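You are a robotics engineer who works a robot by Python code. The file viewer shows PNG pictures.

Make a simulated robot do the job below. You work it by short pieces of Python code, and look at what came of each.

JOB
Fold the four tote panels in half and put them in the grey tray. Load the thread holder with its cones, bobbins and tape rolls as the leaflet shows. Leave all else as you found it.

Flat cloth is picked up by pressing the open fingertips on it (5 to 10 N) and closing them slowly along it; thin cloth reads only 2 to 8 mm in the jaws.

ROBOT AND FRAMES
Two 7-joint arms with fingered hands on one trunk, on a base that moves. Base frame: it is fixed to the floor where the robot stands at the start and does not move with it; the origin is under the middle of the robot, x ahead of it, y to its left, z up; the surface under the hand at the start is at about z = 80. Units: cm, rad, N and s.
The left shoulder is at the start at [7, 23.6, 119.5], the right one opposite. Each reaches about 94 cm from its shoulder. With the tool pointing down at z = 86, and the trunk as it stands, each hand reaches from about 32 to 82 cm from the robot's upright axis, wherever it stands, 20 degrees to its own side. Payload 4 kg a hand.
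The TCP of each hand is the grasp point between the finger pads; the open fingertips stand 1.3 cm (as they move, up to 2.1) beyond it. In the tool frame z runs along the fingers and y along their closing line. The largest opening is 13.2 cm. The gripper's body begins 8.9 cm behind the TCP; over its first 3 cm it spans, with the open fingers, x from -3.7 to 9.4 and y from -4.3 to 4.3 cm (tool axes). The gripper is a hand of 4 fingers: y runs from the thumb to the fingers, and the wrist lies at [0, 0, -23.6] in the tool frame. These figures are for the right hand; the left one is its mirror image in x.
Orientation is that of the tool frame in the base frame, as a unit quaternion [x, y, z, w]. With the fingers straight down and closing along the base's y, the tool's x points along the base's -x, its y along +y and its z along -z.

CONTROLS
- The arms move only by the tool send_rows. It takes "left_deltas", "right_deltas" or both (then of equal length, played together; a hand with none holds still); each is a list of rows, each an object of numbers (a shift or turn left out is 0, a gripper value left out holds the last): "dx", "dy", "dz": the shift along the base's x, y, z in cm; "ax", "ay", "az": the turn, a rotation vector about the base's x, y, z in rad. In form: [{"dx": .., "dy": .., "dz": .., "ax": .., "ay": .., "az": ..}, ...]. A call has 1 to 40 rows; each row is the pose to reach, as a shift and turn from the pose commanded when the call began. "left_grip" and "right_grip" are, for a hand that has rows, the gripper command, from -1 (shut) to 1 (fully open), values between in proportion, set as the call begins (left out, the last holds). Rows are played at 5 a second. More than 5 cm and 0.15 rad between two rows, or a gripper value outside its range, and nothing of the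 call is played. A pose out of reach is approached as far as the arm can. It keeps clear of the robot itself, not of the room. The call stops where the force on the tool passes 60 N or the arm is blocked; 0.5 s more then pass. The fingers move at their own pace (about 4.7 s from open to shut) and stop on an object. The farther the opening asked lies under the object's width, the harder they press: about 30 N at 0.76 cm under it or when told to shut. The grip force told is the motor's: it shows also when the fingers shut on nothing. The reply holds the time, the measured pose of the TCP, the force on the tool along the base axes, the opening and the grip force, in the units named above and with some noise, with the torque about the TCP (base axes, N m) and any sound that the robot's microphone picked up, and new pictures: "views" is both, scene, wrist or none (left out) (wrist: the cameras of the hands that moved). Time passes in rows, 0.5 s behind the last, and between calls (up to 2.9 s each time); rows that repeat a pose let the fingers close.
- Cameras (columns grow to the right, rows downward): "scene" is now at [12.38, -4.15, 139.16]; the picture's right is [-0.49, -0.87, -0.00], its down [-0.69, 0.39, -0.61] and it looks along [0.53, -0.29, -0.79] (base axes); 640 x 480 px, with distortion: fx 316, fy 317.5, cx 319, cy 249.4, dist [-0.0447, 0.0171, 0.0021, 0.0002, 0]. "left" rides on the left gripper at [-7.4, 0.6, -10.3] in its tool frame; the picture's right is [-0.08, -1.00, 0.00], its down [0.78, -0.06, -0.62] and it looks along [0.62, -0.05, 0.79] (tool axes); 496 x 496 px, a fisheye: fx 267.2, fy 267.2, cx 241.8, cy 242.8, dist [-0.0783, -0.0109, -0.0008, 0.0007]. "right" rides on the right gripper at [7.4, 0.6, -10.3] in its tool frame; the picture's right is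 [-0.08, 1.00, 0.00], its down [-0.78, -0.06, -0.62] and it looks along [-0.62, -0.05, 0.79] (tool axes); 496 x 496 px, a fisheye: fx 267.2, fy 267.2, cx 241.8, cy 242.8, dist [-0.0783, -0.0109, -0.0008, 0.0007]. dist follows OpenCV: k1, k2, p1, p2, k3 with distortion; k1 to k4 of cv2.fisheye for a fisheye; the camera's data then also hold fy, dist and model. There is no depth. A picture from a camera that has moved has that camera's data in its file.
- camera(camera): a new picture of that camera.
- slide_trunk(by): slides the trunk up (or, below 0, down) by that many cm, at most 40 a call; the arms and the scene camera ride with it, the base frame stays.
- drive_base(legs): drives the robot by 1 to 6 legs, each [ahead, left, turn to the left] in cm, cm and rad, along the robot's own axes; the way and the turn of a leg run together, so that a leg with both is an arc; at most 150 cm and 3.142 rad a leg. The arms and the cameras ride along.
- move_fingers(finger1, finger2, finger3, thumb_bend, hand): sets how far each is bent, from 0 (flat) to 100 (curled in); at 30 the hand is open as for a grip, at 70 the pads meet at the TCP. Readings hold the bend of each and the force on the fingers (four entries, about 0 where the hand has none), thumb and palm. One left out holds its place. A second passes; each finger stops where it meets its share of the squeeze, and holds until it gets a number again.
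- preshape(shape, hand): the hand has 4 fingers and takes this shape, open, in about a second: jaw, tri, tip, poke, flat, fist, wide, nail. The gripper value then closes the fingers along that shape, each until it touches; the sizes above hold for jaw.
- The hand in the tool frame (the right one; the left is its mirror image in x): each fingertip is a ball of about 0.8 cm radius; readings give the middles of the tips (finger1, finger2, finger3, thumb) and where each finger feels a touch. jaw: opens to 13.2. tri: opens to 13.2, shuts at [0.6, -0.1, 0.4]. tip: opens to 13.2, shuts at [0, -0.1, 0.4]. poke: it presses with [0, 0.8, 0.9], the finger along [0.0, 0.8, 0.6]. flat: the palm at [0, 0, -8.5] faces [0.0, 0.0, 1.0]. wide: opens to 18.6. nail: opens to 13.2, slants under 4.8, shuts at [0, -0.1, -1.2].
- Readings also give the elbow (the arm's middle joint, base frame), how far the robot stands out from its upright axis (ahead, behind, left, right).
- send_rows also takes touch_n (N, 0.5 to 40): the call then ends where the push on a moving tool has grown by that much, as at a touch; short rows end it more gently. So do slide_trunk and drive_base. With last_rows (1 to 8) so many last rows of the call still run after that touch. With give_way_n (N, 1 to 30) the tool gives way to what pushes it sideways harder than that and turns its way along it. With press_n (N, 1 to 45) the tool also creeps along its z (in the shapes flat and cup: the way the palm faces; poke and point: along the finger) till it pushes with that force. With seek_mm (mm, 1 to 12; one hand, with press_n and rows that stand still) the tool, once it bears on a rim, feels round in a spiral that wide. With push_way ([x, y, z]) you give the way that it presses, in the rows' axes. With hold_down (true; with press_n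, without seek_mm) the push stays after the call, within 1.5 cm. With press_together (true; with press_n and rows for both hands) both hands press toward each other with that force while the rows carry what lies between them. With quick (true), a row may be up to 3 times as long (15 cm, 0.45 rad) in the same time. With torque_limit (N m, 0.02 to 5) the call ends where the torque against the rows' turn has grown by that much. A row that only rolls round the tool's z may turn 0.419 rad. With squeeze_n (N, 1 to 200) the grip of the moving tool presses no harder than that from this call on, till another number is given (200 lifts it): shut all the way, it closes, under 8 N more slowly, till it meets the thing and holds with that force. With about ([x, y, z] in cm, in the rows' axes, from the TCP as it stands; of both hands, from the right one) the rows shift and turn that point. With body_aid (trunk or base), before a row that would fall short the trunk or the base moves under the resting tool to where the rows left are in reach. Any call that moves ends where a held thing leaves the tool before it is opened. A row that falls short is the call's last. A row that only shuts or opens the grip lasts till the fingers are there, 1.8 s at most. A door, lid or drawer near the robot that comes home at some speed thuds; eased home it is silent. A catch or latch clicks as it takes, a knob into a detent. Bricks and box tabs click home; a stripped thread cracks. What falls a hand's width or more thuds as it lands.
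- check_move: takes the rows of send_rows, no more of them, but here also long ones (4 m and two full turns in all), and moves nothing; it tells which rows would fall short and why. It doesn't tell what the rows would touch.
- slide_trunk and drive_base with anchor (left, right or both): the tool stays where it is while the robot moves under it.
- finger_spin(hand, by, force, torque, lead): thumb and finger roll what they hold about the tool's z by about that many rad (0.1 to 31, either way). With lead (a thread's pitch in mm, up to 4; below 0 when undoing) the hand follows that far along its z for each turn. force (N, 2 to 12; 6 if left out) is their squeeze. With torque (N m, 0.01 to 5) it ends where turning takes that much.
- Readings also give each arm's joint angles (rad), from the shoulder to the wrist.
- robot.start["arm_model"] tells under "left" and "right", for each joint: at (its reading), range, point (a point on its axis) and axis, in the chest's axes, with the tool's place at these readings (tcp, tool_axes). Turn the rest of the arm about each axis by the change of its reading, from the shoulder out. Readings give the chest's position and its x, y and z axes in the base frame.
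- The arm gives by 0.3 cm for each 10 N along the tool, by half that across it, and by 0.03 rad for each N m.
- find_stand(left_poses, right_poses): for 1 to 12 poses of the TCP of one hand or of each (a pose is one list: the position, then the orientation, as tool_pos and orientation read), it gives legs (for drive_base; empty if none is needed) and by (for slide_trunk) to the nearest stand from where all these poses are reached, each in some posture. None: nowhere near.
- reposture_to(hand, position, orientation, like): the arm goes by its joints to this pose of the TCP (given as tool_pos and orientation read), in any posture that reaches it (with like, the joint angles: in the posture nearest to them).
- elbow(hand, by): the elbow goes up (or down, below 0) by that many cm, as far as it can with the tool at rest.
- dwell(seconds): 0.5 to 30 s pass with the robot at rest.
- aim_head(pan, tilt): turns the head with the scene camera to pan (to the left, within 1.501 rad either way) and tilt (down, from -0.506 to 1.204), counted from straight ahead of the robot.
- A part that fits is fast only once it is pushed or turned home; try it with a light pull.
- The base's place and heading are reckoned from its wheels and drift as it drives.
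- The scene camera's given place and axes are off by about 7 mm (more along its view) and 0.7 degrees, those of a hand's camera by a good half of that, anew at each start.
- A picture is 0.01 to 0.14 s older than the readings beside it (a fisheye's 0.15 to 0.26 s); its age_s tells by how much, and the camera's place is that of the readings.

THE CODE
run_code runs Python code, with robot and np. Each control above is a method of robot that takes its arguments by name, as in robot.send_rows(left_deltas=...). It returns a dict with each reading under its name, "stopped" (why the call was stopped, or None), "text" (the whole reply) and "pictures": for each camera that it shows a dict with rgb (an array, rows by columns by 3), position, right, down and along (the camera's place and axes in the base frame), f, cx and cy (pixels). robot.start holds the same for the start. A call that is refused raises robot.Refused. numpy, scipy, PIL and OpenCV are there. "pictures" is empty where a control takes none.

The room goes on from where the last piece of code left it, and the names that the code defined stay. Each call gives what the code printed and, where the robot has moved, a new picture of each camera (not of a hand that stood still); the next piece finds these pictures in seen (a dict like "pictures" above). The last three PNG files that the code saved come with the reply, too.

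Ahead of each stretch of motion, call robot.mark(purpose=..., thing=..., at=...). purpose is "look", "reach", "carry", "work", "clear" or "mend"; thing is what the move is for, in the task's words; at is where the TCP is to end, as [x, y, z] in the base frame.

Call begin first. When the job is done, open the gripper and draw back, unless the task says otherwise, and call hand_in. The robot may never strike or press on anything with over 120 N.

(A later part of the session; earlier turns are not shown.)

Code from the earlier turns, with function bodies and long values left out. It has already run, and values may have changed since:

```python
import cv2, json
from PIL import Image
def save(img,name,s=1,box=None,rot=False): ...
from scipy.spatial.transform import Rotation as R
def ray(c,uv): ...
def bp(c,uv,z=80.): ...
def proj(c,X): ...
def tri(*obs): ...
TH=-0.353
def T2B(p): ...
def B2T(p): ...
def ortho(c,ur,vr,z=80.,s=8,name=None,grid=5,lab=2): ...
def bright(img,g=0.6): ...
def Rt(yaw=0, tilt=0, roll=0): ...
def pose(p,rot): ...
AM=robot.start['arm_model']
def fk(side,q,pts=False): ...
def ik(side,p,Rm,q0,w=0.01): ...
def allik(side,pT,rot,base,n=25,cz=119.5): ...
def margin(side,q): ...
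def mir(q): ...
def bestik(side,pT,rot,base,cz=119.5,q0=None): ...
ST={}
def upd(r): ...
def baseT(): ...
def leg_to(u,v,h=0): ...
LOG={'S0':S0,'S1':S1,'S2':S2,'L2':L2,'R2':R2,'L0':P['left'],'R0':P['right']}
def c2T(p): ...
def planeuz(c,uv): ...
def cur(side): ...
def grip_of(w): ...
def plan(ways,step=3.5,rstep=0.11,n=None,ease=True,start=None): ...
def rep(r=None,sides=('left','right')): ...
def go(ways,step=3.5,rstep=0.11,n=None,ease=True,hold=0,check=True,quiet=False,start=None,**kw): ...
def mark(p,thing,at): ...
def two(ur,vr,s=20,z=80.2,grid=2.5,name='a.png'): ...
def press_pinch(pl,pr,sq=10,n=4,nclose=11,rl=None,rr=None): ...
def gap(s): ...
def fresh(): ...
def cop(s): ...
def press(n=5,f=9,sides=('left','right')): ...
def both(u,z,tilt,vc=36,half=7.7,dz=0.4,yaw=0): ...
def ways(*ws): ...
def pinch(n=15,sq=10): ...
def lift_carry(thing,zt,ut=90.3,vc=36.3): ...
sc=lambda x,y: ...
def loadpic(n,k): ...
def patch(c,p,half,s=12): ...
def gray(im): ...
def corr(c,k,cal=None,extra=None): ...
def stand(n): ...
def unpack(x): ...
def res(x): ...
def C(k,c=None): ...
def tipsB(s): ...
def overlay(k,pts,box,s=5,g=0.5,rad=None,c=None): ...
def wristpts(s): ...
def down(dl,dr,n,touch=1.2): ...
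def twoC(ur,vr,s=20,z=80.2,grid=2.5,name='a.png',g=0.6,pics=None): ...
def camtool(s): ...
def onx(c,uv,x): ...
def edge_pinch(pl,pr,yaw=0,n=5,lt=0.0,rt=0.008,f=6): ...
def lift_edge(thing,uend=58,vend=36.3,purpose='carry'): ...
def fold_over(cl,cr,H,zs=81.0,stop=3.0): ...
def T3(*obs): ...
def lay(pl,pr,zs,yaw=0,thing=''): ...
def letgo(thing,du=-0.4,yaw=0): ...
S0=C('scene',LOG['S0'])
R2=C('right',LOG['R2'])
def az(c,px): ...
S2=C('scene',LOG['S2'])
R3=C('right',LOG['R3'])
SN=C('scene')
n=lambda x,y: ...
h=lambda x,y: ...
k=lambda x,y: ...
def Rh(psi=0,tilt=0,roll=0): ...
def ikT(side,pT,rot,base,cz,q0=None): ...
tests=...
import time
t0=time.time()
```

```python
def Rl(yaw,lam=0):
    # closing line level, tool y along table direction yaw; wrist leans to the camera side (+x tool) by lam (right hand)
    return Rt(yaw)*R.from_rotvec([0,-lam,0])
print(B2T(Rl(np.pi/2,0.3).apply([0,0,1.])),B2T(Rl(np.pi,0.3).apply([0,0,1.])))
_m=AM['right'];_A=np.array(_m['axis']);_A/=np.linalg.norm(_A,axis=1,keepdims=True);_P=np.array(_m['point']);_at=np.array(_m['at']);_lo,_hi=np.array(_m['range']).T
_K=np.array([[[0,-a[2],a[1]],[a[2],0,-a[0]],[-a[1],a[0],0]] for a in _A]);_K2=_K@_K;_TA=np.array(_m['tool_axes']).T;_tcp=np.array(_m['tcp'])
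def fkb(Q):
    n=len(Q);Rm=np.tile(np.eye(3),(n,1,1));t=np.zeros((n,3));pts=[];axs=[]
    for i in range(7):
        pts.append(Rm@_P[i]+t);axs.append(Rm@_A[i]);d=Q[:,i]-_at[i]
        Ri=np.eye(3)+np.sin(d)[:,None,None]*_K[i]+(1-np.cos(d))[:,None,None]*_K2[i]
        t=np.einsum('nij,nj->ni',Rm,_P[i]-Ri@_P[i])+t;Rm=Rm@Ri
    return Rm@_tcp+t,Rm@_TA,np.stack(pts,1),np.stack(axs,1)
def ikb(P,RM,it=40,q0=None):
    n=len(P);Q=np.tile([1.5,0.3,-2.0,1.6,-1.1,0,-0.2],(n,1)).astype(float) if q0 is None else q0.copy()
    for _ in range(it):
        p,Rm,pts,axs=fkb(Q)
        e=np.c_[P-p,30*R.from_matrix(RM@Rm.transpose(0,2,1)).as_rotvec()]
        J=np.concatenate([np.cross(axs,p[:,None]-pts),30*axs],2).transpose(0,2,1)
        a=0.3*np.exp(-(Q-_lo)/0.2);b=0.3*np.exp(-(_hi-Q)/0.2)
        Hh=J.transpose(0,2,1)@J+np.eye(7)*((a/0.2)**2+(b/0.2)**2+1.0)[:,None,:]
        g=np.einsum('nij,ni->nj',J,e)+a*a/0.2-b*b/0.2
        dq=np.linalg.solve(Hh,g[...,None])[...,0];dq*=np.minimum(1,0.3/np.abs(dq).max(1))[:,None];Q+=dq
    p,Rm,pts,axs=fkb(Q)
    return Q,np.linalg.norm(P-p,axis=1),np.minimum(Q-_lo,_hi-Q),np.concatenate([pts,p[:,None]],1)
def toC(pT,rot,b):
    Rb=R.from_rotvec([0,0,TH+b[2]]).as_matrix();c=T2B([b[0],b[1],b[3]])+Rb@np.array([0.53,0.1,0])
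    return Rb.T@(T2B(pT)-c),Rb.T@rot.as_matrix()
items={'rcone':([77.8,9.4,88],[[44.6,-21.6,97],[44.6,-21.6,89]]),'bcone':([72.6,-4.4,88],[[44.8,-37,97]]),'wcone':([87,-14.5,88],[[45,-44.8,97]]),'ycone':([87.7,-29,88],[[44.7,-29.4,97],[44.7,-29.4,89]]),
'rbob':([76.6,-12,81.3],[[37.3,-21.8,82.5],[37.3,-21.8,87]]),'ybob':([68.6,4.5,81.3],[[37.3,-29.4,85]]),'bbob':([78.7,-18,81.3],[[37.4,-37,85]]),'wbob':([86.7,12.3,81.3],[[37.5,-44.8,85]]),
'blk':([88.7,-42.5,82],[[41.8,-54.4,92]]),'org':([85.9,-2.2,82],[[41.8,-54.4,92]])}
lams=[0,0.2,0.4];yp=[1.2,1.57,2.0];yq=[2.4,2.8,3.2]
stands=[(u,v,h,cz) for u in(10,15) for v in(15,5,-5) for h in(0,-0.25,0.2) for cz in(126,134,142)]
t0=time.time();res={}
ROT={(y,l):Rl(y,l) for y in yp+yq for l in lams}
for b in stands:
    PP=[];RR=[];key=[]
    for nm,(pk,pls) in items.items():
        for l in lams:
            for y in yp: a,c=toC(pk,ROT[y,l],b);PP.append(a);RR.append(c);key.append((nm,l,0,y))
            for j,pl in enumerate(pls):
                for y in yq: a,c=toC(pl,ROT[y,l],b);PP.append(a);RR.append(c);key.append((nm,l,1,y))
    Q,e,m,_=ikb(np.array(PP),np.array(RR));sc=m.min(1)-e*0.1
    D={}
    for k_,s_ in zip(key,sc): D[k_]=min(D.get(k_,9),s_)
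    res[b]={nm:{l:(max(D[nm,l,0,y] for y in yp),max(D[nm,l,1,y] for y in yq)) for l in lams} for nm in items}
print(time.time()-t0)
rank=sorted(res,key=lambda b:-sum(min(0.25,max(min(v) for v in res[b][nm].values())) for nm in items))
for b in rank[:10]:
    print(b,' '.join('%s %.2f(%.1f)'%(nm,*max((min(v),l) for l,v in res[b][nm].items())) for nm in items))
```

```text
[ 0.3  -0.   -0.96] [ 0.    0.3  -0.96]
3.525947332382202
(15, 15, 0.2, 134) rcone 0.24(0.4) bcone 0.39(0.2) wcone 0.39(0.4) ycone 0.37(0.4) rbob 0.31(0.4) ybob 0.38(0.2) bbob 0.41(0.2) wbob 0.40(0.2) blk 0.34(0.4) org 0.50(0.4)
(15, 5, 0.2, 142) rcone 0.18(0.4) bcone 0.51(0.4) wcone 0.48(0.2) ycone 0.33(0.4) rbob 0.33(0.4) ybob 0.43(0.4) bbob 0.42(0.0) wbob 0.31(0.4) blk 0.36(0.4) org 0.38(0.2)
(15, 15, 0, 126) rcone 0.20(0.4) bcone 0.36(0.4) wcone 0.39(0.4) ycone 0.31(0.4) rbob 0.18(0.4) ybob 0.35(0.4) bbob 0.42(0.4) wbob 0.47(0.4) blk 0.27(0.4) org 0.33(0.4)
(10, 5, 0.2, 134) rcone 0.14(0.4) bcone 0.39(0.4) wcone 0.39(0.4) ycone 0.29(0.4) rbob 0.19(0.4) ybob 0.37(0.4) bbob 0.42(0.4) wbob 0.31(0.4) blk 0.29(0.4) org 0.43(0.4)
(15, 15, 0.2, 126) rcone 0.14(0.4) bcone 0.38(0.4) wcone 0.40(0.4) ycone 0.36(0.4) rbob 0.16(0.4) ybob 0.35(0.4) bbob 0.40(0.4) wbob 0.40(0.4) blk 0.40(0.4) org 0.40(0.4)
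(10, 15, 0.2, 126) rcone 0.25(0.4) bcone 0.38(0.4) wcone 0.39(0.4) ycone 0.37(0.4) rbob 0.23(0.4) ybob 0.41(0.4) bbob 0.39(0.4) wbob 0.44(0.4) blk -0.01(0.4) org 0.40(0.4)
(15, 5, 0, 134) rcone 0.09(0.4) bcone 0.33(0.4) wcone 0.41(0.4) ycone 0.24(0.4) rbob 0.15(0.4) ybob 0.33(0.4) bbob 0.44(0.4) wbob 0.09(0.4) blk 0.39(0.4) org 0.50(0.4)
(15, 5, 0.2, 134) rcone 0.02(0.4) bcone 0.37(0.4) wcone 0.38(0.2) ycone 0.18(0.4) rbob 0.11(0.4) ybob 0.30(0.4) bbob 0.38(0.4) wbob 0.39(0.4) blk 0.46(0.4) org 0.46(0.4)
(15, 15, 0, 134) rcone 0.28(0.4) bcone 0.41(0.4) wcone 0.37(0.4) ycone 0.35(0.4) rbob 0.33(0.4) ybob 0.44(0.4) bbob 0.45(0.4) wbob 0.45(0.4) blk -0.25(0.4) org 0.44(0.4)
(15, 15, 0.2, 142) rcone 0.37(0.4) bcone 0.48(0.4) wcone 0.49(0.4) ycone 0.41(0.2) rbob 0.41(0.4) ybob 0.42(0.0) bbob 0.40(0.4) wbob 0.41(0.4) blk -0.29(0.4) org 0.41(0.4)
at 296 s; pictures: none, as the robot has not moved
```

```python
def segd(a,b,c,d):
    s=np.linspace(0,1,25)[:,None];A=a+s*(b-a);u=d-c;t=np.clip((A-c)@u/(u@u),0,1)[:,None];return np.linalg.norm(A-(c+t*u),axis=1).min()
LT=(np.array([68.3,-16.7,106.6]),np.array([67.5,-58.6,106.7]));LL=(np.array([53.6,-16.6,80.5]),LT[0]);SILL=(np.array([91.3,60,115.7]),np.array([91.3,-70,115.7]));SILL2=(np.array([91.3,60,119.5]),np.array([91.3,-70,119.5]));POST=(np.array([70,-72,60.]),np.array([70,-72,190.]))
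def clear(P):
    segs=[(P[2],P[3],6.5),(P[3],P[4],5.0),(P[4],P[5],4.8),(P[5],P[5]+(P[7]-P[5])*0.6,4.8)]
    return [round(min(segd(a,b,*o)-r for a,b,r in segs for o in O),1) for O in((LT,LL),(SILL,SILL2),(POST,))]
def test(b,poses,pr=True):
    X=[toC(p,r_,b) for _,p,r_ in poses];Q,e,m,P=ikb(np.array([x[0] for x in X]),np.array([x[1] for x in X]),60)
    Rb=R.from_rotvec([0,0,TH+b[2]]).as_matrix();c=T2B([b[0],b[1],b[3]])+Rb@np.array([0.53,0.1,0])
    for i,(nm,p,_) in enumerate(poses):
        PT=B2T(P[i]@Rb.T+c)
        if pr: print('%-8s e%.1f m%.2f j%d'%(nm,e[i],m[i].min(),m[i].argmin()+1),np.round(Q[i],1),'elbow',np.round(PT[3]),'clr leaflet/sill/post',clear(PT))
    return m.min(1)-0.1*e
L=0.3
poses=[('rcone',[77.8,9.4,87],Rl(1.75,L)),('rc hi',[73,9.4,98],Rl(1.75,L)),('bcone',[72.6,-4.4,87],Rl(1.75,L)),('wcone',[87,-14.5,87],Rl(1.6,L)),('wc hi',[84,-14.5,96],Rl(1.6,L)),('ycone',[87.7,-29,87],Rl(1.5,L)),('yc hi',[85,-29,96],Rl(1.5,L)),
('mid',[55,-4,96],Rl(2.4,L)),('peg1',[44.6,-21.6,96],Rl(2.9,L)),('peg1lo',[44.6,-21.6,88],Rl(2.9,L)),('peg2',[44.6,-29.4,96],Rl(2.9,L)),('peg4',[45,-44.8,96],Rl(2.9,L)),
('rbob',[76.6,-12,81.3],Rl(1.75,L)),('ybob',[68.6,4.5,81.3],Rl(1.75,L)),('bbob',[78.7,-18,81.3],Rl(1.75,L)),('wbob',[86.7,12.3,81.3],Rl(1.9,L)),
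('pin1',[37.3,-21.8,85],Rl(2.6,L)),('pin1',[37.3,-21.8,85],Rl(3.1,L)),('pin2',[37.3,-29.4,85],Rl(2.6,L)),('pin4',[37.5,-44.8,85],Rl(2.2,L)),('pin4',[37.5,-44.8,85],Rl(1.6,L))]
for b in [(13,14,0.15,135)]:
    print(b);test(b,poses)
for b in [(13,14,0.15,132),(13,14,0.1,135),(12,16,0.1,135),(13,18,0.1,135),(14,16,0.1,138),(12,16,0,132)]:
    print(b,np.round(test(b,poses,False),2))
```

```text
(13, 14, 0.15, 135)
rcone    e0.0 m0.48 j5 [ 1.4  0.5 -1.9  1.4 -1.  -0.3  0.9] elbow [ 57. -15. 128.] clr leaflet/sill/post [np.float64(15.6), np.float64(15.5), np.float64(51.5)]
rc hi    e0.0 m0.40 j5 [ 1.7  0.5 -2.   1.8 -1.1 -0.2  1.2] elbow [ 57. -17. 139.] clr leaflet/sill/post [np.float64(20.8), np.float64(17.9), np.float64(49.8)]
bcone    e0.0 m0.56 j5 [ 1.4  0.9 -1.9  1.7 -0.9 -0.4  0.7] elbow [ 51. -28. 130.] clr leaflet/sill/post [np.float64(6.5), np.float64(20.4), np.float64(41.0)]
wcone    e0.0 m0.60 j5 [ 1.4  0.7 -1.9  1.  -0.9 -0.1  0.5] elbow [ 54. -24. 129.] clr leaflet/sill/post [np.float64(7.4), np.float64(7.7), np.float64(44.1)]
wc hi    e0.0 m0.46 j5 [ 1.6  0.9 -1.9  1.4 -1.  -0.1  0.6] elbow [ 52. -29. 135.] clr leaflet/sill/post [np.float64(7.2), np.float64(8.0), np.float64(40.7)]
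ycone    e0.0 m0.65 j5 [ 1.3  0.8 -1.9  0.8 -0.8  0.2  0.3] elbow [ 52. -26. 128.] clr leaflet/sill/post [np.float64(8.1), np.float64(7.2), np.float64(40.0)]
yc hi    e0.0 m0.49 j5 [ 1.6  1.  -1.9  1.1 -1.   0.   0.4] elbow [ 49. -32. 134.] clr leaflet/sill/post [np.float64(8.2), np.float64(7.0), np.float64(37.8)]
mid      e0.0 m0.13 j4 [ 1.6  1.2 -1.9  2.4 -1.  -0.4  0.3] elbow [ 42. -37. 134.] clr leaflet/sill/post [np.float64(11.6), np.float64(34.8), np.float64(37.9)]
peg1     e0.0 m0.18 j4 [ 1.5  2.  -1.9  2.3 -1.1 -0.  -0.9] elbow [ 18. -42. 135.] clr leaflet/sill/post [np.float64(17.0), np.float64(43.2), np.float64(44.6)]
peg1lo   e0.0 m0.32 j4 [ 1.3  1.8 -2.1  2.2 -0.7 -0.1 -1. ] elbow [ 23. -43. 135.] clr leaflet/sill/post [np.float64(13.4), np.float64(43.6), np.float64(44.0)]
peg2     e0.0 m0.37 j4 [ 1.4  2.  -1.8  2.1 -1.1  0.1 -1.1] elbow [ 16. -42. 137.] clr leaflet/sill/post [np.float64(19.3), np.float64(43.2), np.float64(39.4)]
peg4     e0.0 m0.39 j5 [ 1.2  2.  -1.7  1.6 -1.1  0.4 -1.5] elbow [ 19. -42. 138.] clr leaflet/sill/post [np.float64(18.6), np.float64(42.8), np.float64(28.8)]
rbob     e0.0 m0.67 j3 [ 1.3  0.9 -1.9  1.4 -0.7 -0.3  0.5] elbow [ 50. -29. 127.] clr leaflet/sill/post [np.float64(-2.0), np.float64(18.0), np.float64(40.7)]
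ybob     e0.0 m0.58 j5 [ 1.2  0.6 -1.9  1.7 -0.9 -0.5  0.9] elbow [ 54. -22. 125.] clr leaflet/sill/post [np.float64(10.8), np.float64(23.5), np.float64(46.1)]
bbob     e0.0 m0.66 j3 [ 1.3  0.9 -1.9  1.3 -0.7 -0.1  0.3] elbow [ 49. -30. 127.] clr leaflet/sill/post [np.float64(-1.9), np.float64(16.6), np.float64(40.1)]
wbob     e0.0 m0.52 j2 [ 1.2  0.1 -1.9  0.6 -0.8 -0.   0.4] elbow [ 56.  -4. 123.] clr leaflet/sill/post [np.float64(16.7), np.float64(8.9), np.float64(62.8)]
pin1     e0.0 m0.24 j4 [ 1.   1.9 -2.1  2.3 -0.3 -0.2 -0.9] elbow [ 22. -43. 138.] clr leaflet/sill/post [np.float64(18.6), np.float64(53.4), np.float64(49.9)]
pin1     e0.0 m0.31 j4 [ 1.1  1.8 -2.1  2.2 -0.6 -0.1 -1.3] elbow [ 23. -43. 136.] clr leaflet/sill/post [np.float64(17.6), np.float64(49.1), np.float64(46.7)]
pin2     e0.0 m0.40 j3 [ 1.1  2.  -2.2  2.1 -0.4 -0.  -1. ] elbow [ 18. -42. 139.] clr leaflet/sill/post [np.float64(22.0), np.float64(53.4), np.float64(45.9)]
pin4     e0.0 m0.33 j3 [ 1.3  2.1 -2.2  1.7 -0.5  0.2 -0.9] elbow [ 14. -41. 137.] clr leaflet/sill/post [np.float64(29.8), np.float64(54.8), np.float64(38.3)]
pin4     e0.0 m0.32 j3 [ 1.2  2.1 -2.2  1.9 -0.3 -0.  -0.2] elbow [ 13. -41. 138.] clr leaflet/sill/post [np.float64(30.5), np.float64(55.7), np.float64(39.7)]
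(13, 14, 0.15, 132) [0.44 0.4  0.51 0.55 0.42 0.6  0.44 0.08 0.13 0.27 0.33 0.39 0.67 0.52 0.66 0.57 0.17 0.24 0.35 0.4  0.37]
(13, 14, 0.1, 135) [0.48 0.4  0.55 0.59 0.46 0.62 0.49 0.16 0.19 0.34 0.38 0.35 0.68 0.57 0.67 0.38 0.25 0.31 0.41 0.37 0.35]
(12, 16, 0.1, 135) [0.49 0.4  0.57 0.6  0.46 0.42 0.5  0.2  0.26 0.4  0.37 0.33 0.68 0.6  0.67 0.38 0.3  0.37 0.42 0.37 0.36]
(13, 18, 0.1, 135) [0.5  0.4  0.59 0.61 0.47 0.45 0.5  0.17 0.28 0.42 0.38 0.33 0.67 0.62 0.66 0.53 0.33 0.4  0.41 0.35 0.34]
(14, 16, 0.1, 138) [0.53 0.41 0.63 0.65 0.51 0.53 0.55 0.19 0.26 0.42 0.43 0.37 0.67 0.66 0.66 0.42 0.35 0.41 0.43 0.33 0.34]
(12, 16, 0, 132) [0.45 0.41 0.51 0.54 0.43 0.27 0.45 0.22 0.25 0.37 0.27 0.21 0.65 0.52 0.68 0.11 0.24 0.32 0.42 0.47 0.46]
at 296 s; pictures: none, as the robot has not moved
```

```python
print(np.round(test((12,17,0.08,132.2),poses,False),2))
mark('reach','red cone',[72,9.4,99])
r=go({'left':[([66,49,97],Rt(np.pi,0.2)),([53,63,99],Rt(np.pi,0.1))],'right':[([71,27.5,97],Rl(2.7,0.1)),([67.5,26,99],Rl(1.67,0.3))]},step=3,rstep=0.12,right_grip=grip_of(8))
r=upd(robot.drive_base(legs=[leg_to(12,17,0.08)]));print(r['stopped'],baseT(),cur('right')[0])
r=upd(robot.aim_head(pan=-0.62,tilt=0.85))
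fresh();save(bright(seen['scene'],0.8),'a.png',2);save(bright(seen['right'],0.6),'b.png',2.2)
```

```text
[0.46 0.4  0.52 0.56 0.43 0.43 0.46 0.17 0.24 0.37 0.34 0.32 0.68 0.55 0.67 0.45 0.26 0.33 0.44 0.45 0.44]
  > left joints allow a turn about the tool's z of: [2.618, -3.316]
  > right joints allow a turn about the tool's z of: [1.92, -4.363]
left T [52.98 63.   98.99] F [ 0.33 -0.31  0.4 ] w 3.65 gf 0.0 ff [0.1, 0.1, 0.1, 0.1, 0.0, 0.0] q [ 1.94  0.89 -2.1   2.19 -1.22 -0.05 -0.33]
right T [67.41 26.06 99.03] F [-0.08 -0.35  0.1 ] w 7.89 gf 0.0 ff [0.0, 0.1, 0.1, 0.0, 0.1, 0.1] q [ 1.67  0.53 -1.79  1.75 -1.25 -0.21  1.11]
None [11.68 16.46  0.08] [71.97  9.08 99.01]
at 303 s; pictures: scene, right, left, a.png, b.png
```

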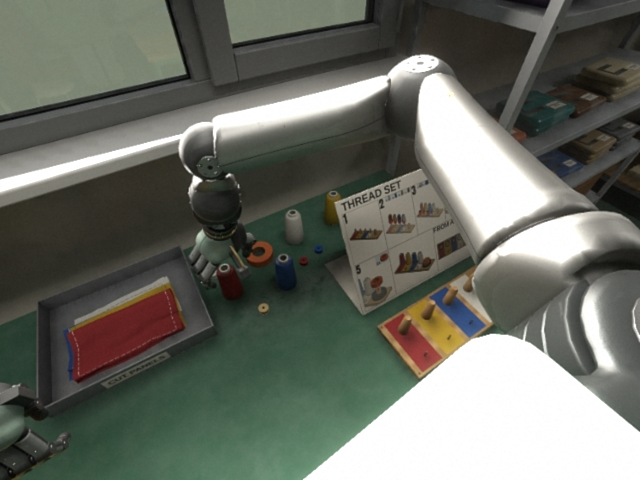

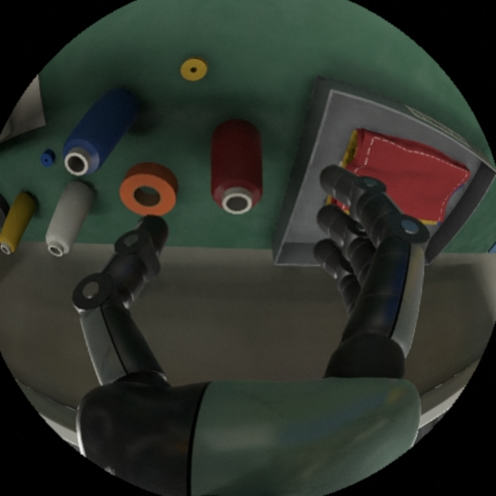

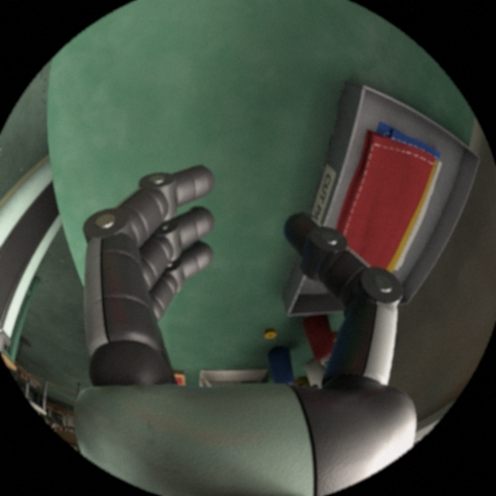

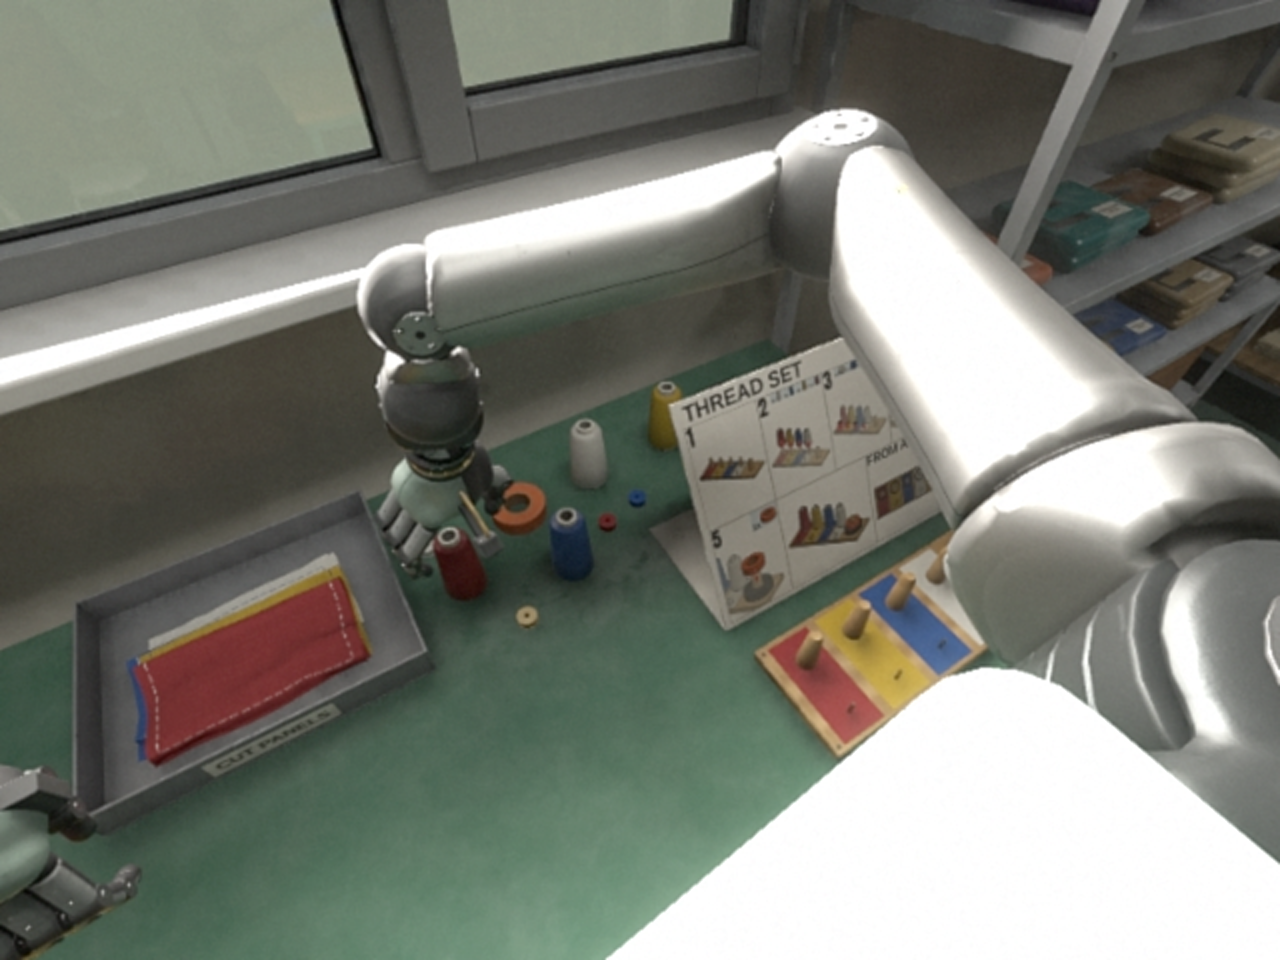

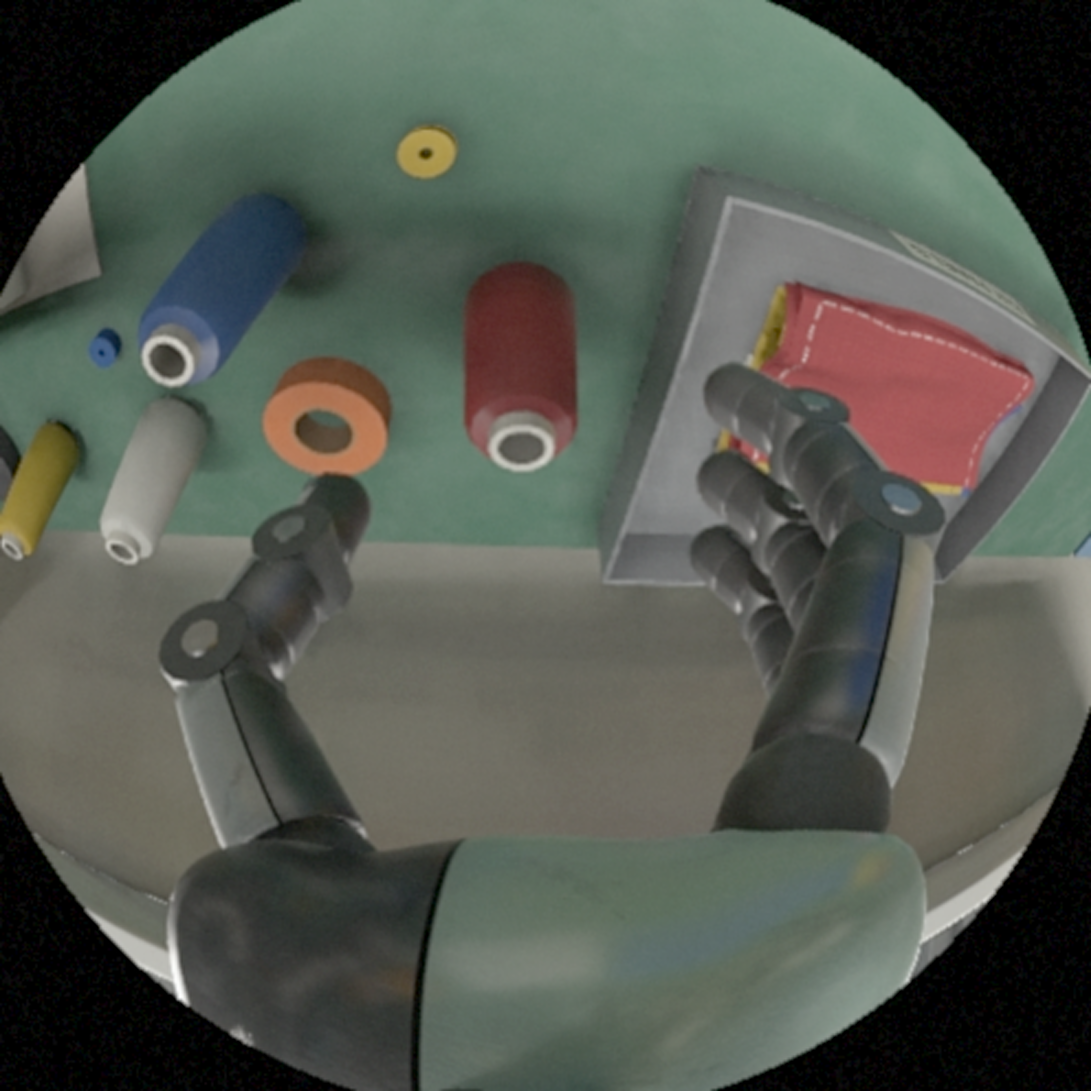

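```python
LOG['A_r']=seen['right'];LOG['A_s']=seen['scene'];LOG['A_l']=seen['left']
print('red top',T3(('right',k(521,445)),('scene',h(449,535))))
print('blue top',T3(('right',k(167,360)),('scene',h(567,516))))
print('white top',T3(('right',k(121,549)),('scene',h(585,426))))
print('yellow top',T3(('right',k(11,547)),('scene',h(668,387))))
print('orange',T3(('right',k(324,430)),('scene',h(518,502))))
print('ybob',T3(('right',k(426,154)),('scene',h(527,615))))
print('bbob',T3(('right',k(101,352)),('scene',h(638,496))))
def circ(c,r,n=60,t0=0,t1=2*np.pi):
    t=np.linspace(t0,t1,n);return np.array(c,float)+r*np.c_[np.cos(t),np.sin(t),0*t]
def draw(cam,curves,box,s=5,g=0.55,pts=(),name=None):
    c=C(cam) if isinstance(cam,str) else cam
    im=bright(c['rgb'],g)[box[1]:box[3],box[0]:box[2]]
    im=cv2.resize(np.ascontiguousarray(im),None,fx=s,fy=s,interpolation=cv2.INTER_CUBIC)
    for X in curves:
        q=(proj(c,T2B(np.array(X)))-box[:2]+0.5)*s-0.5
        for p_ in q: cv2.circle(im,tuple(int(a) for a in np.round(p_)),1,(0,255,255),-1)
    for X in pts:
        q=(proj(c,T2B(np.array(X)))-box[:2]+0.5)*s-0.5;cv2.drawMarker(im,tuple(int(a) for a in np.round(q)),(255,0,255),cv2.MARKER_CROSS,12,1)
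    if name: Image.fromarray(im).save(name)
    return im
def boxat(cam,pT,w,hh=None):
    c=C(cam) if isinstance(cam,str) else cam
    q=proj(c,T2B(np.array(pT,float)));hh=hh or w;H_,W_=c['rgb'].shape[:2]
    x=int(np.clip(q[0]-w/2,0,W_-w));y=int(np.clip(q[1]-hh/2,0,H_-hh));return (x,y,x+w,y+hh)
def conecurves(u,v,zb): return [circ([u,v,zb+11],1.25,30),circ([u,v,zb+10.2],1.25,30),circ([u,v,zb+9.7],2.1,40),circ([u,v,zb+1],3.0,50)]
X=T3(('right',k(521,445)),('scene',h(449,535)))[0]
draw('right',conecurves(X[0],X[1],X[2]-11),(170,100,300,230),8,name='a.png')
draw('right',[],(160,40,230,100),14,name='b.png');draw('left',[],(230,290,360,400),8,name='c.png')
```

```text
red top (array([76.34,  9.47, 92.9 ]), array([0.14, 0.14]))
blue top (array([74.2 , -4.87, 89.98]), array([0.06, 0.06]))
white top (array([ 87.53, -14.4 ,  90.57]), array([0.17, 0.17]))
yellow top (array([ 89.04, -29.64,  90.27]), array([0.14, 0.14]))
orange (array([89.86, -2.94, 78.51]), array([0.23, 0.23]))
ybob (array([69.81,  4.47, 79.82]), array([0.27, 0.27]))
bbob (array([ 80.6 , -19.21,  79.22]), array([0.07, 0.07]))
at 303 s; pictures: a.png, b.png, c.png
```

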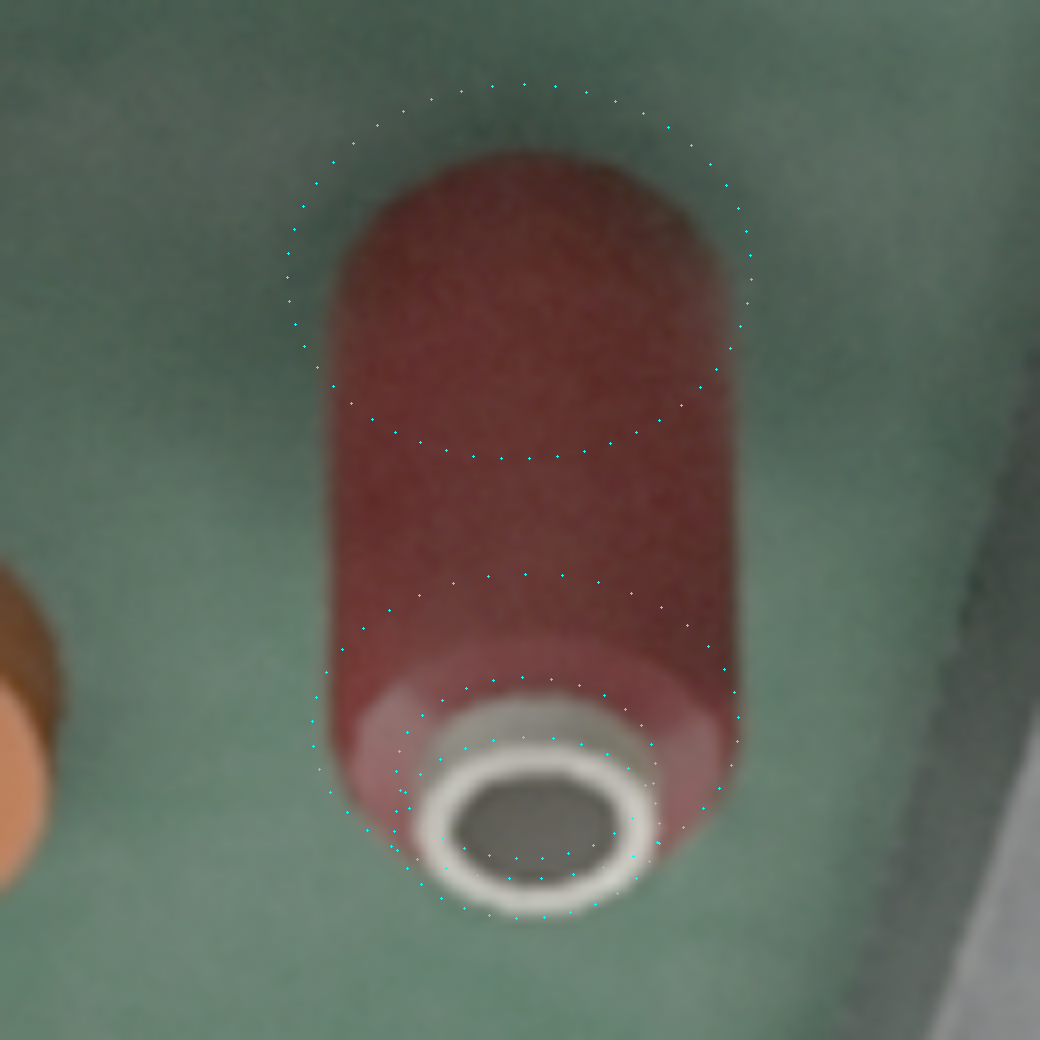

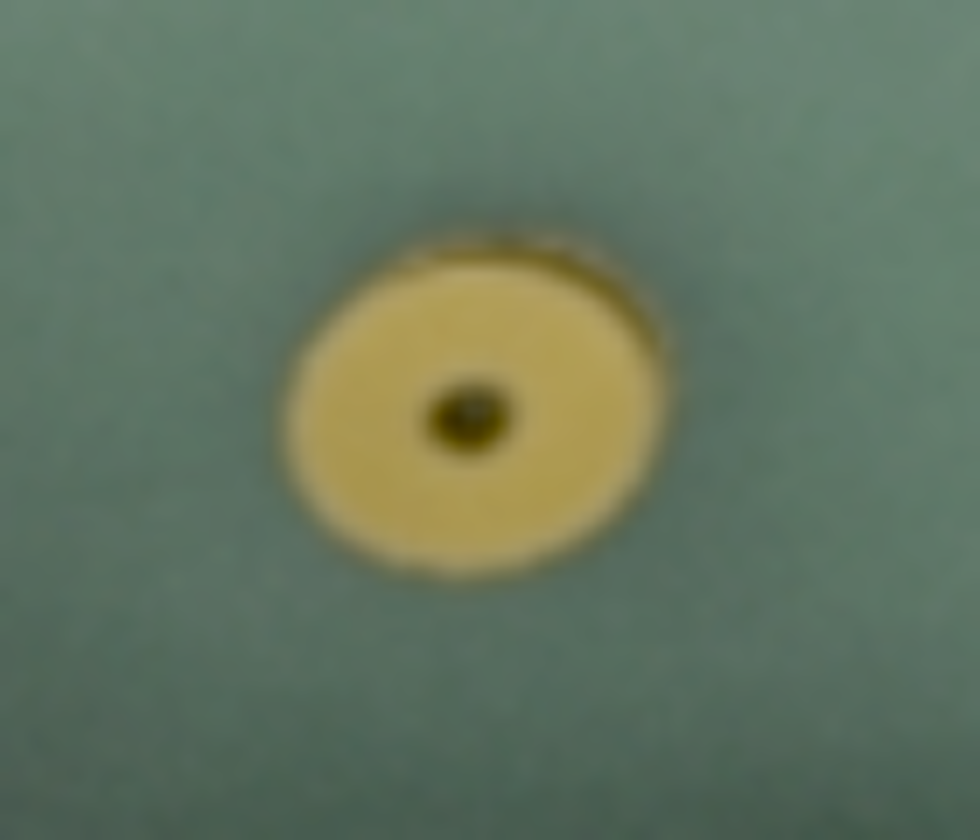

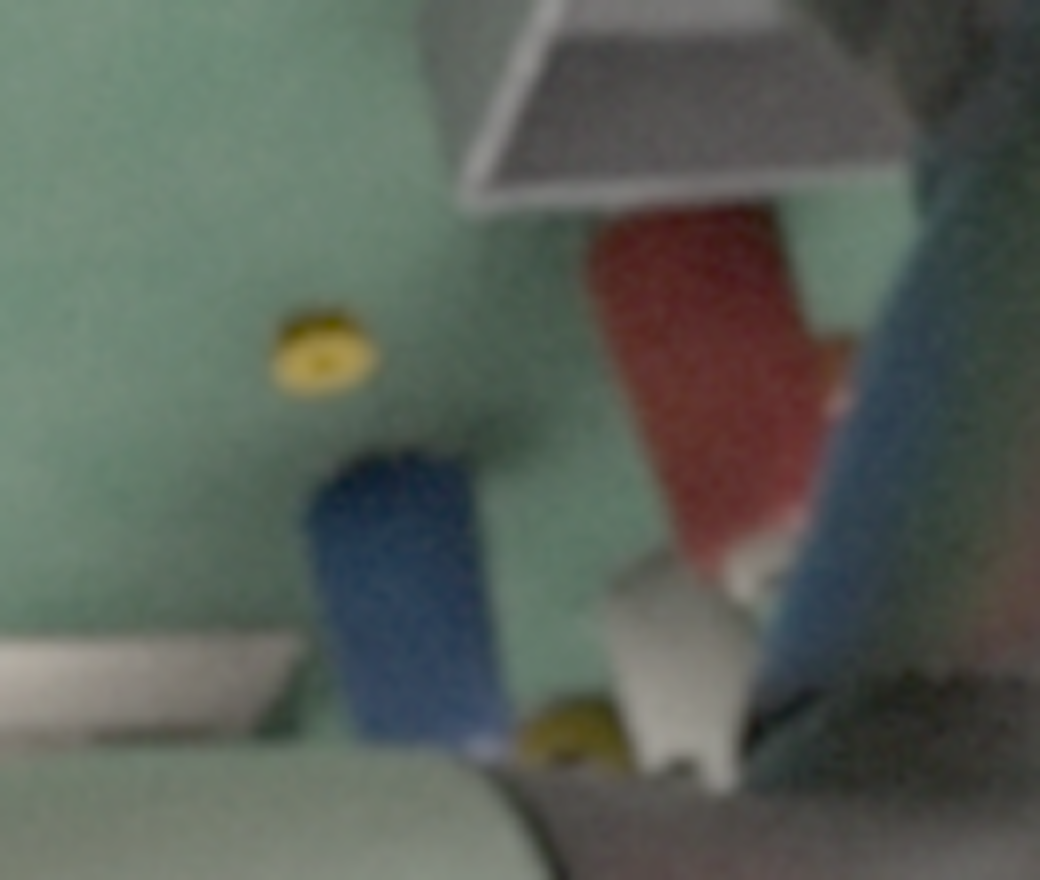

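```python
def Z(cam,px,z): return B2T(bp(C(cam) if isinstance(cam,str) else cam,px,z))
def unz(box,s): return lambda x,y:(box[0]+(x+.5)/s-.5,box[1]+(y+.5)/s-.5)
f=unz((170,100),8)
print('ybob',T3(('right',unz((160,40),14)(470,418)),('left',unz((230,290),8)(325,362))))
for nm,a,b,z in [('red',f(536,829),h(449,535),91),('blue',k(167,360),h(567,516),91),('white',k(121,549),h(585,426),91),('yellow',k(11,547),h(668,387),91),('orange',k(324,430),h(518,502),82.1),('ybob',unz((160,40),14)(470,418),h(527,615),81.1),('bbob',k(101,352),h(638,496),81.1)]:
    print(nm,Z('right',a,z),Z('scene',b,z))
X=Z('right',f(536,829),91)
print('tube outer',Z('right',f(416,829),91),Z('right',f(657,829),91),'inner',Z('right',f(452,829),91),Z('right',f(620,829),91))
g=unz((160,40),14);print('bob',Z('right',g(280,430),81.1),Z('right',g(668,395),81.1),'hole',Z('right',g(425,420),81.1),Z('right',g(515,416),81.1))
def conecurves(u,v,zb): return [circ([u,v,zb+11],1.25,30),circ([u,v,zb+10.2],1.25,30),circ([u,v,zb+9.5],2.2,40),circ([u,v,zb+1],2.8,50)]
draw('right',conecurves(X[0],X[1],80),(170,100,300,230),8,name='a.png')
draw('scene',conecurves(X[0],X[1],80),(200,250,260,310),16,name='b.png');draw('left',conecurves(X[0],X[1],80),(230,290,360,400),8,name='c.png')
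```

```text
ybob (array([69.36,  4.67, 79.91]), array([0.36, 0.36]))
red [78.3   9.76 91.  ] [78.14  9.25 91.  ]
blue [73.52 -4.11 91.  ] [73.31 -4.55 91.  ]
white [ 87.11 -13.84  91.  ] [ 86.88 -14.24  91.  ]
yellow [ 88.05 -28.09  91.  ] [ 88.09 -29.11  91.  ]
orange [86.52 -1.46 82.1 ] [86.46 -2.22 82.1 ]
ybob [69.38  4.87 81.1 ] [69.03  4.37 81.1 ]
bbob [ 79.39 -17.39  81.1 ] [ 79.09 -18.34  81.1 ]
tube outer [78.38  8.48 91.  ] [78.21 11.05 91.  ] inner [78.35  8.86 91.  ] [78.24 10.65 91.  ]
bob [69.42  3.52 81.1 ] [69.2   6.25 81.1 ] hole [69.39  4.55 81.1 ] [69.37  5.19 81.1 ]
at 303 s; pictures: a.png, b.png, c.png
```

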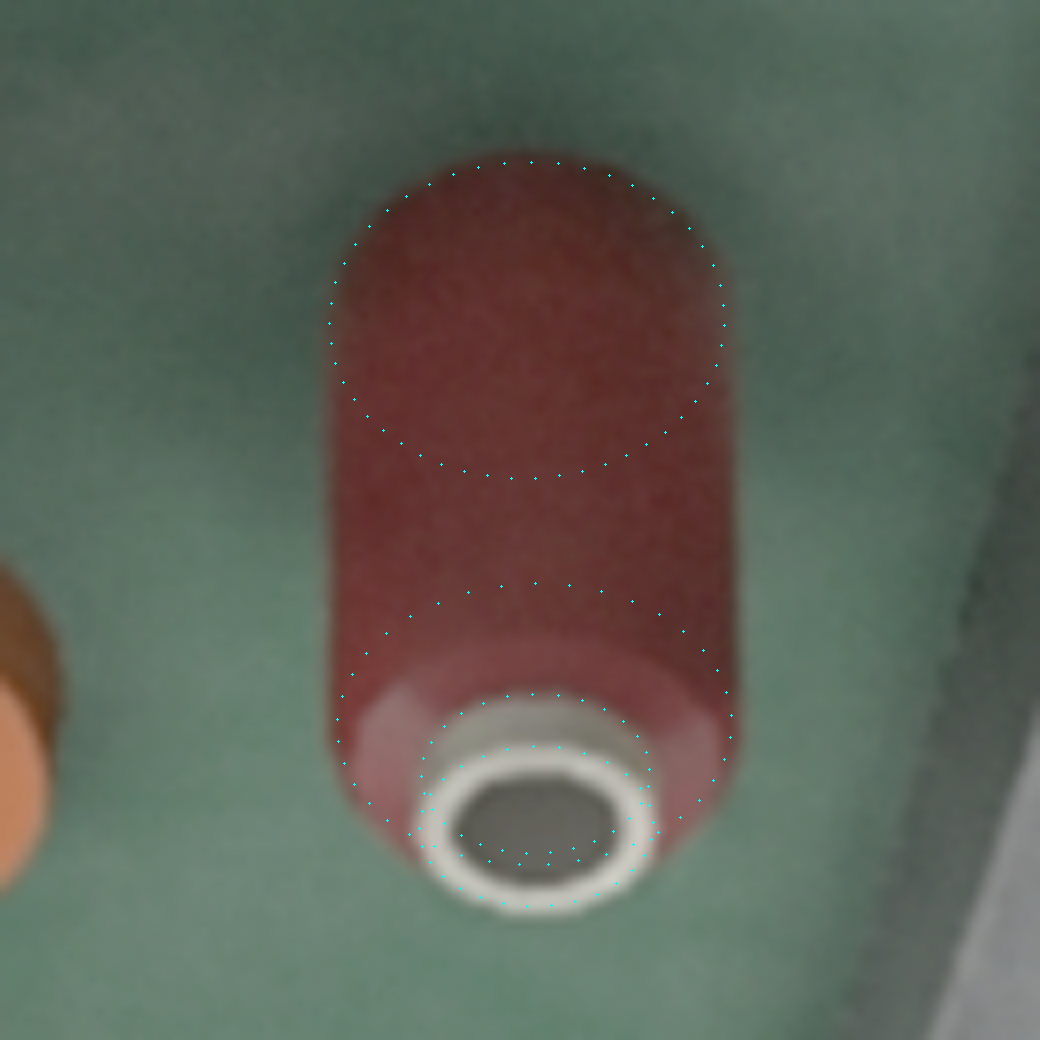

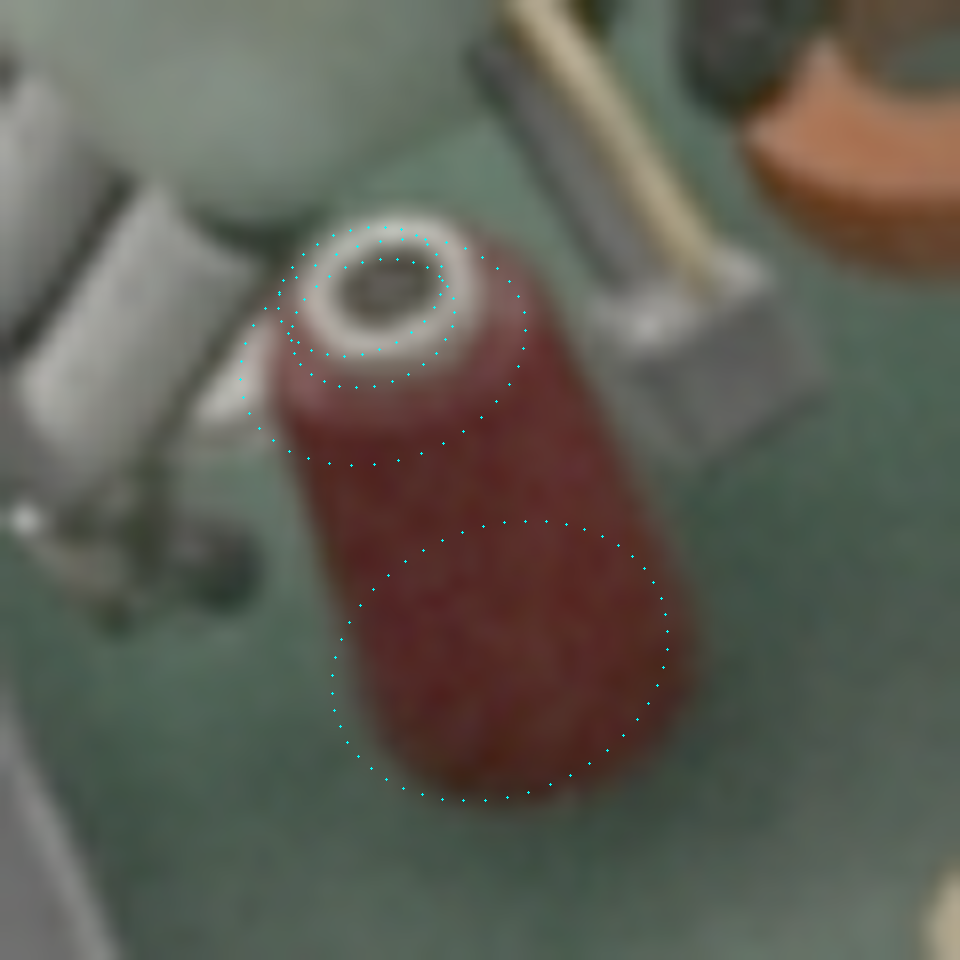

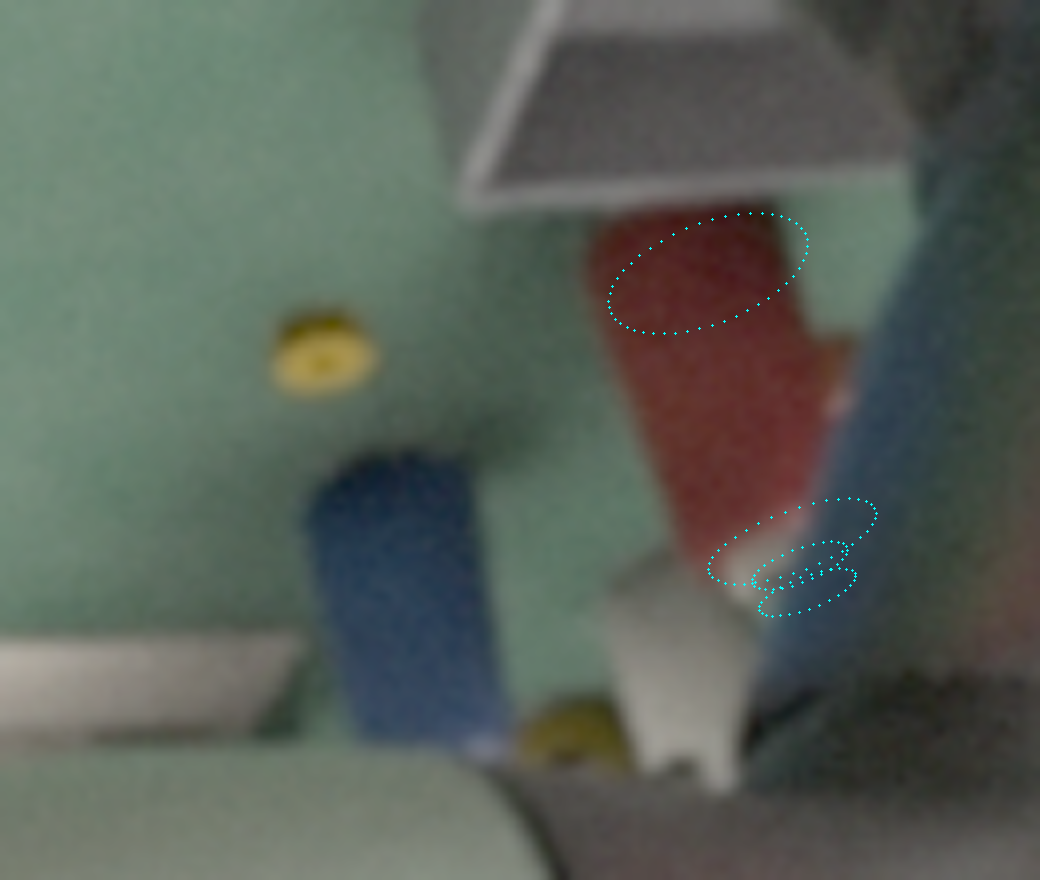

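```python
def armclr():
    P=np.array([c2T(p) for p in fk('right',np.array(ST['right_joint angles']),True)]);return [float(x) for x in clear(P)],np.round(P[3])
mark('reach','red cone',[78.25,9.75,87])
r=go({'right':[([76.6,9.6,93.5],Rl(1.75,0.3)),([78.25,9.75,87],Rl(1.75,0.3))]},step=1.8);print(armclr())
fresh();LOG['B_r']=seen['right']
draw('right',conecurves(78.25,9.8,80),(100,40,400,400),3,name='a.png')
```

```text
> right joints allow a turn about the tool's z of: [5.585, -4.189]
right T [78.28  9.69 86.95] F [-0.13 -0.8   0.1 ] w 7.89 gf 0.0 ff [0.0, 0.0, 0.0, 0.0, 0.0, 0.0] q [ 1.47  0.38 -1.9   1.33 -0.99 -0.23  0.84]
([16.9, 15.9, 54.1], array([ 54., -13., 128.]))
at 306 s; pictures: scene, right, a.png
```

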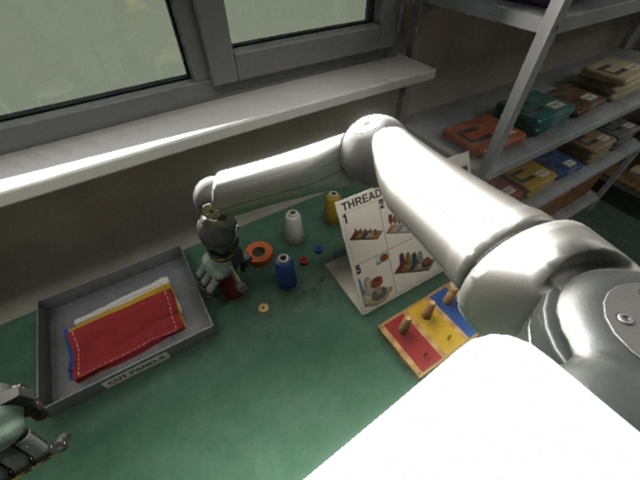

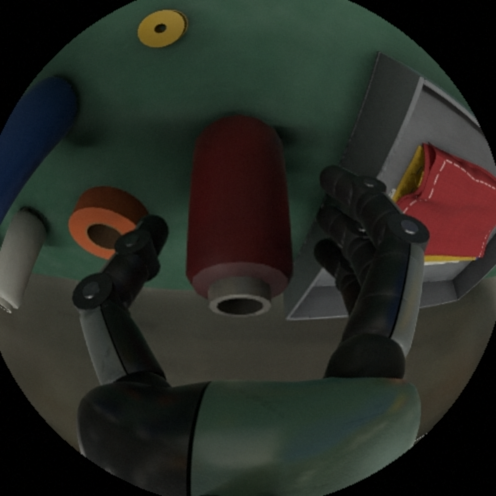

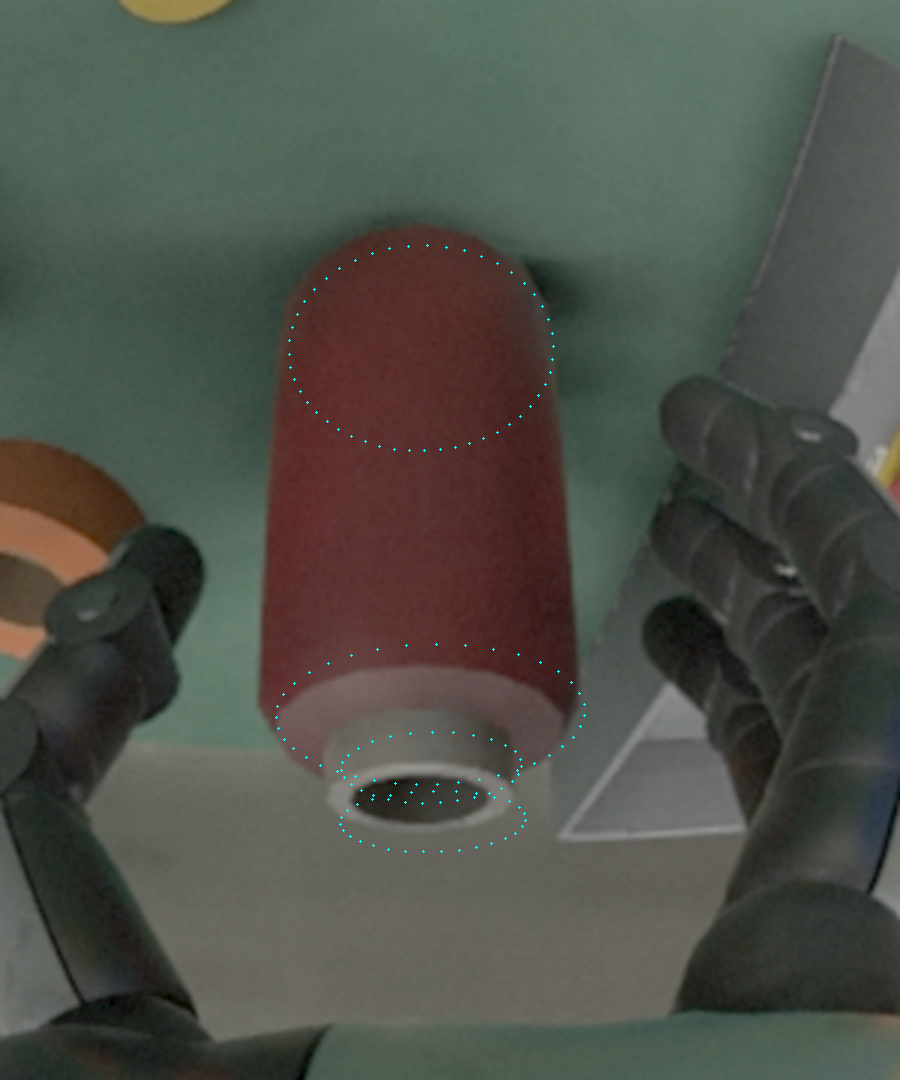

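```python
A=C('right',LOG['A_r']);B=C('right',LOG['B_r']);f2=unz((100,40),3)
X,e=T3((A,f(536,829)),(B,f2(420,797)));print('top',X,e)
print('ybob',T3((A,g(470,418)),(B,(160.5,28))))
print('TCP',cur('right')[0])
def conecurves(u,v,zb): return [circ([u,v,zb+11],1.25,30),circ([u,v,zb+10.2],1.25,30),circ([u,v,zb+10.0],1.95,40),circ([u,v,zb+9.2],2.28,40),circ([u,v,zb+0.9],2.87,50)]
a=draw(B,conecurves(X[0],X[1],X[2]-11),(160,90,320,330),4);b=draw(A,conecurves(X[0],X[1],X[2]-11),(195,110,275,230),8)
Image.fromarray(np.hstack([a,b])).save('a.png')
```

```text
top [79.07  9.78 90.27] [0.06 0.06]
ybob (array([69.39,  4.89, 80.98]), array([0.04, 0.04]))
TCP [78.28  9.69 86.95]
at 306 s; pictures: a.png
```

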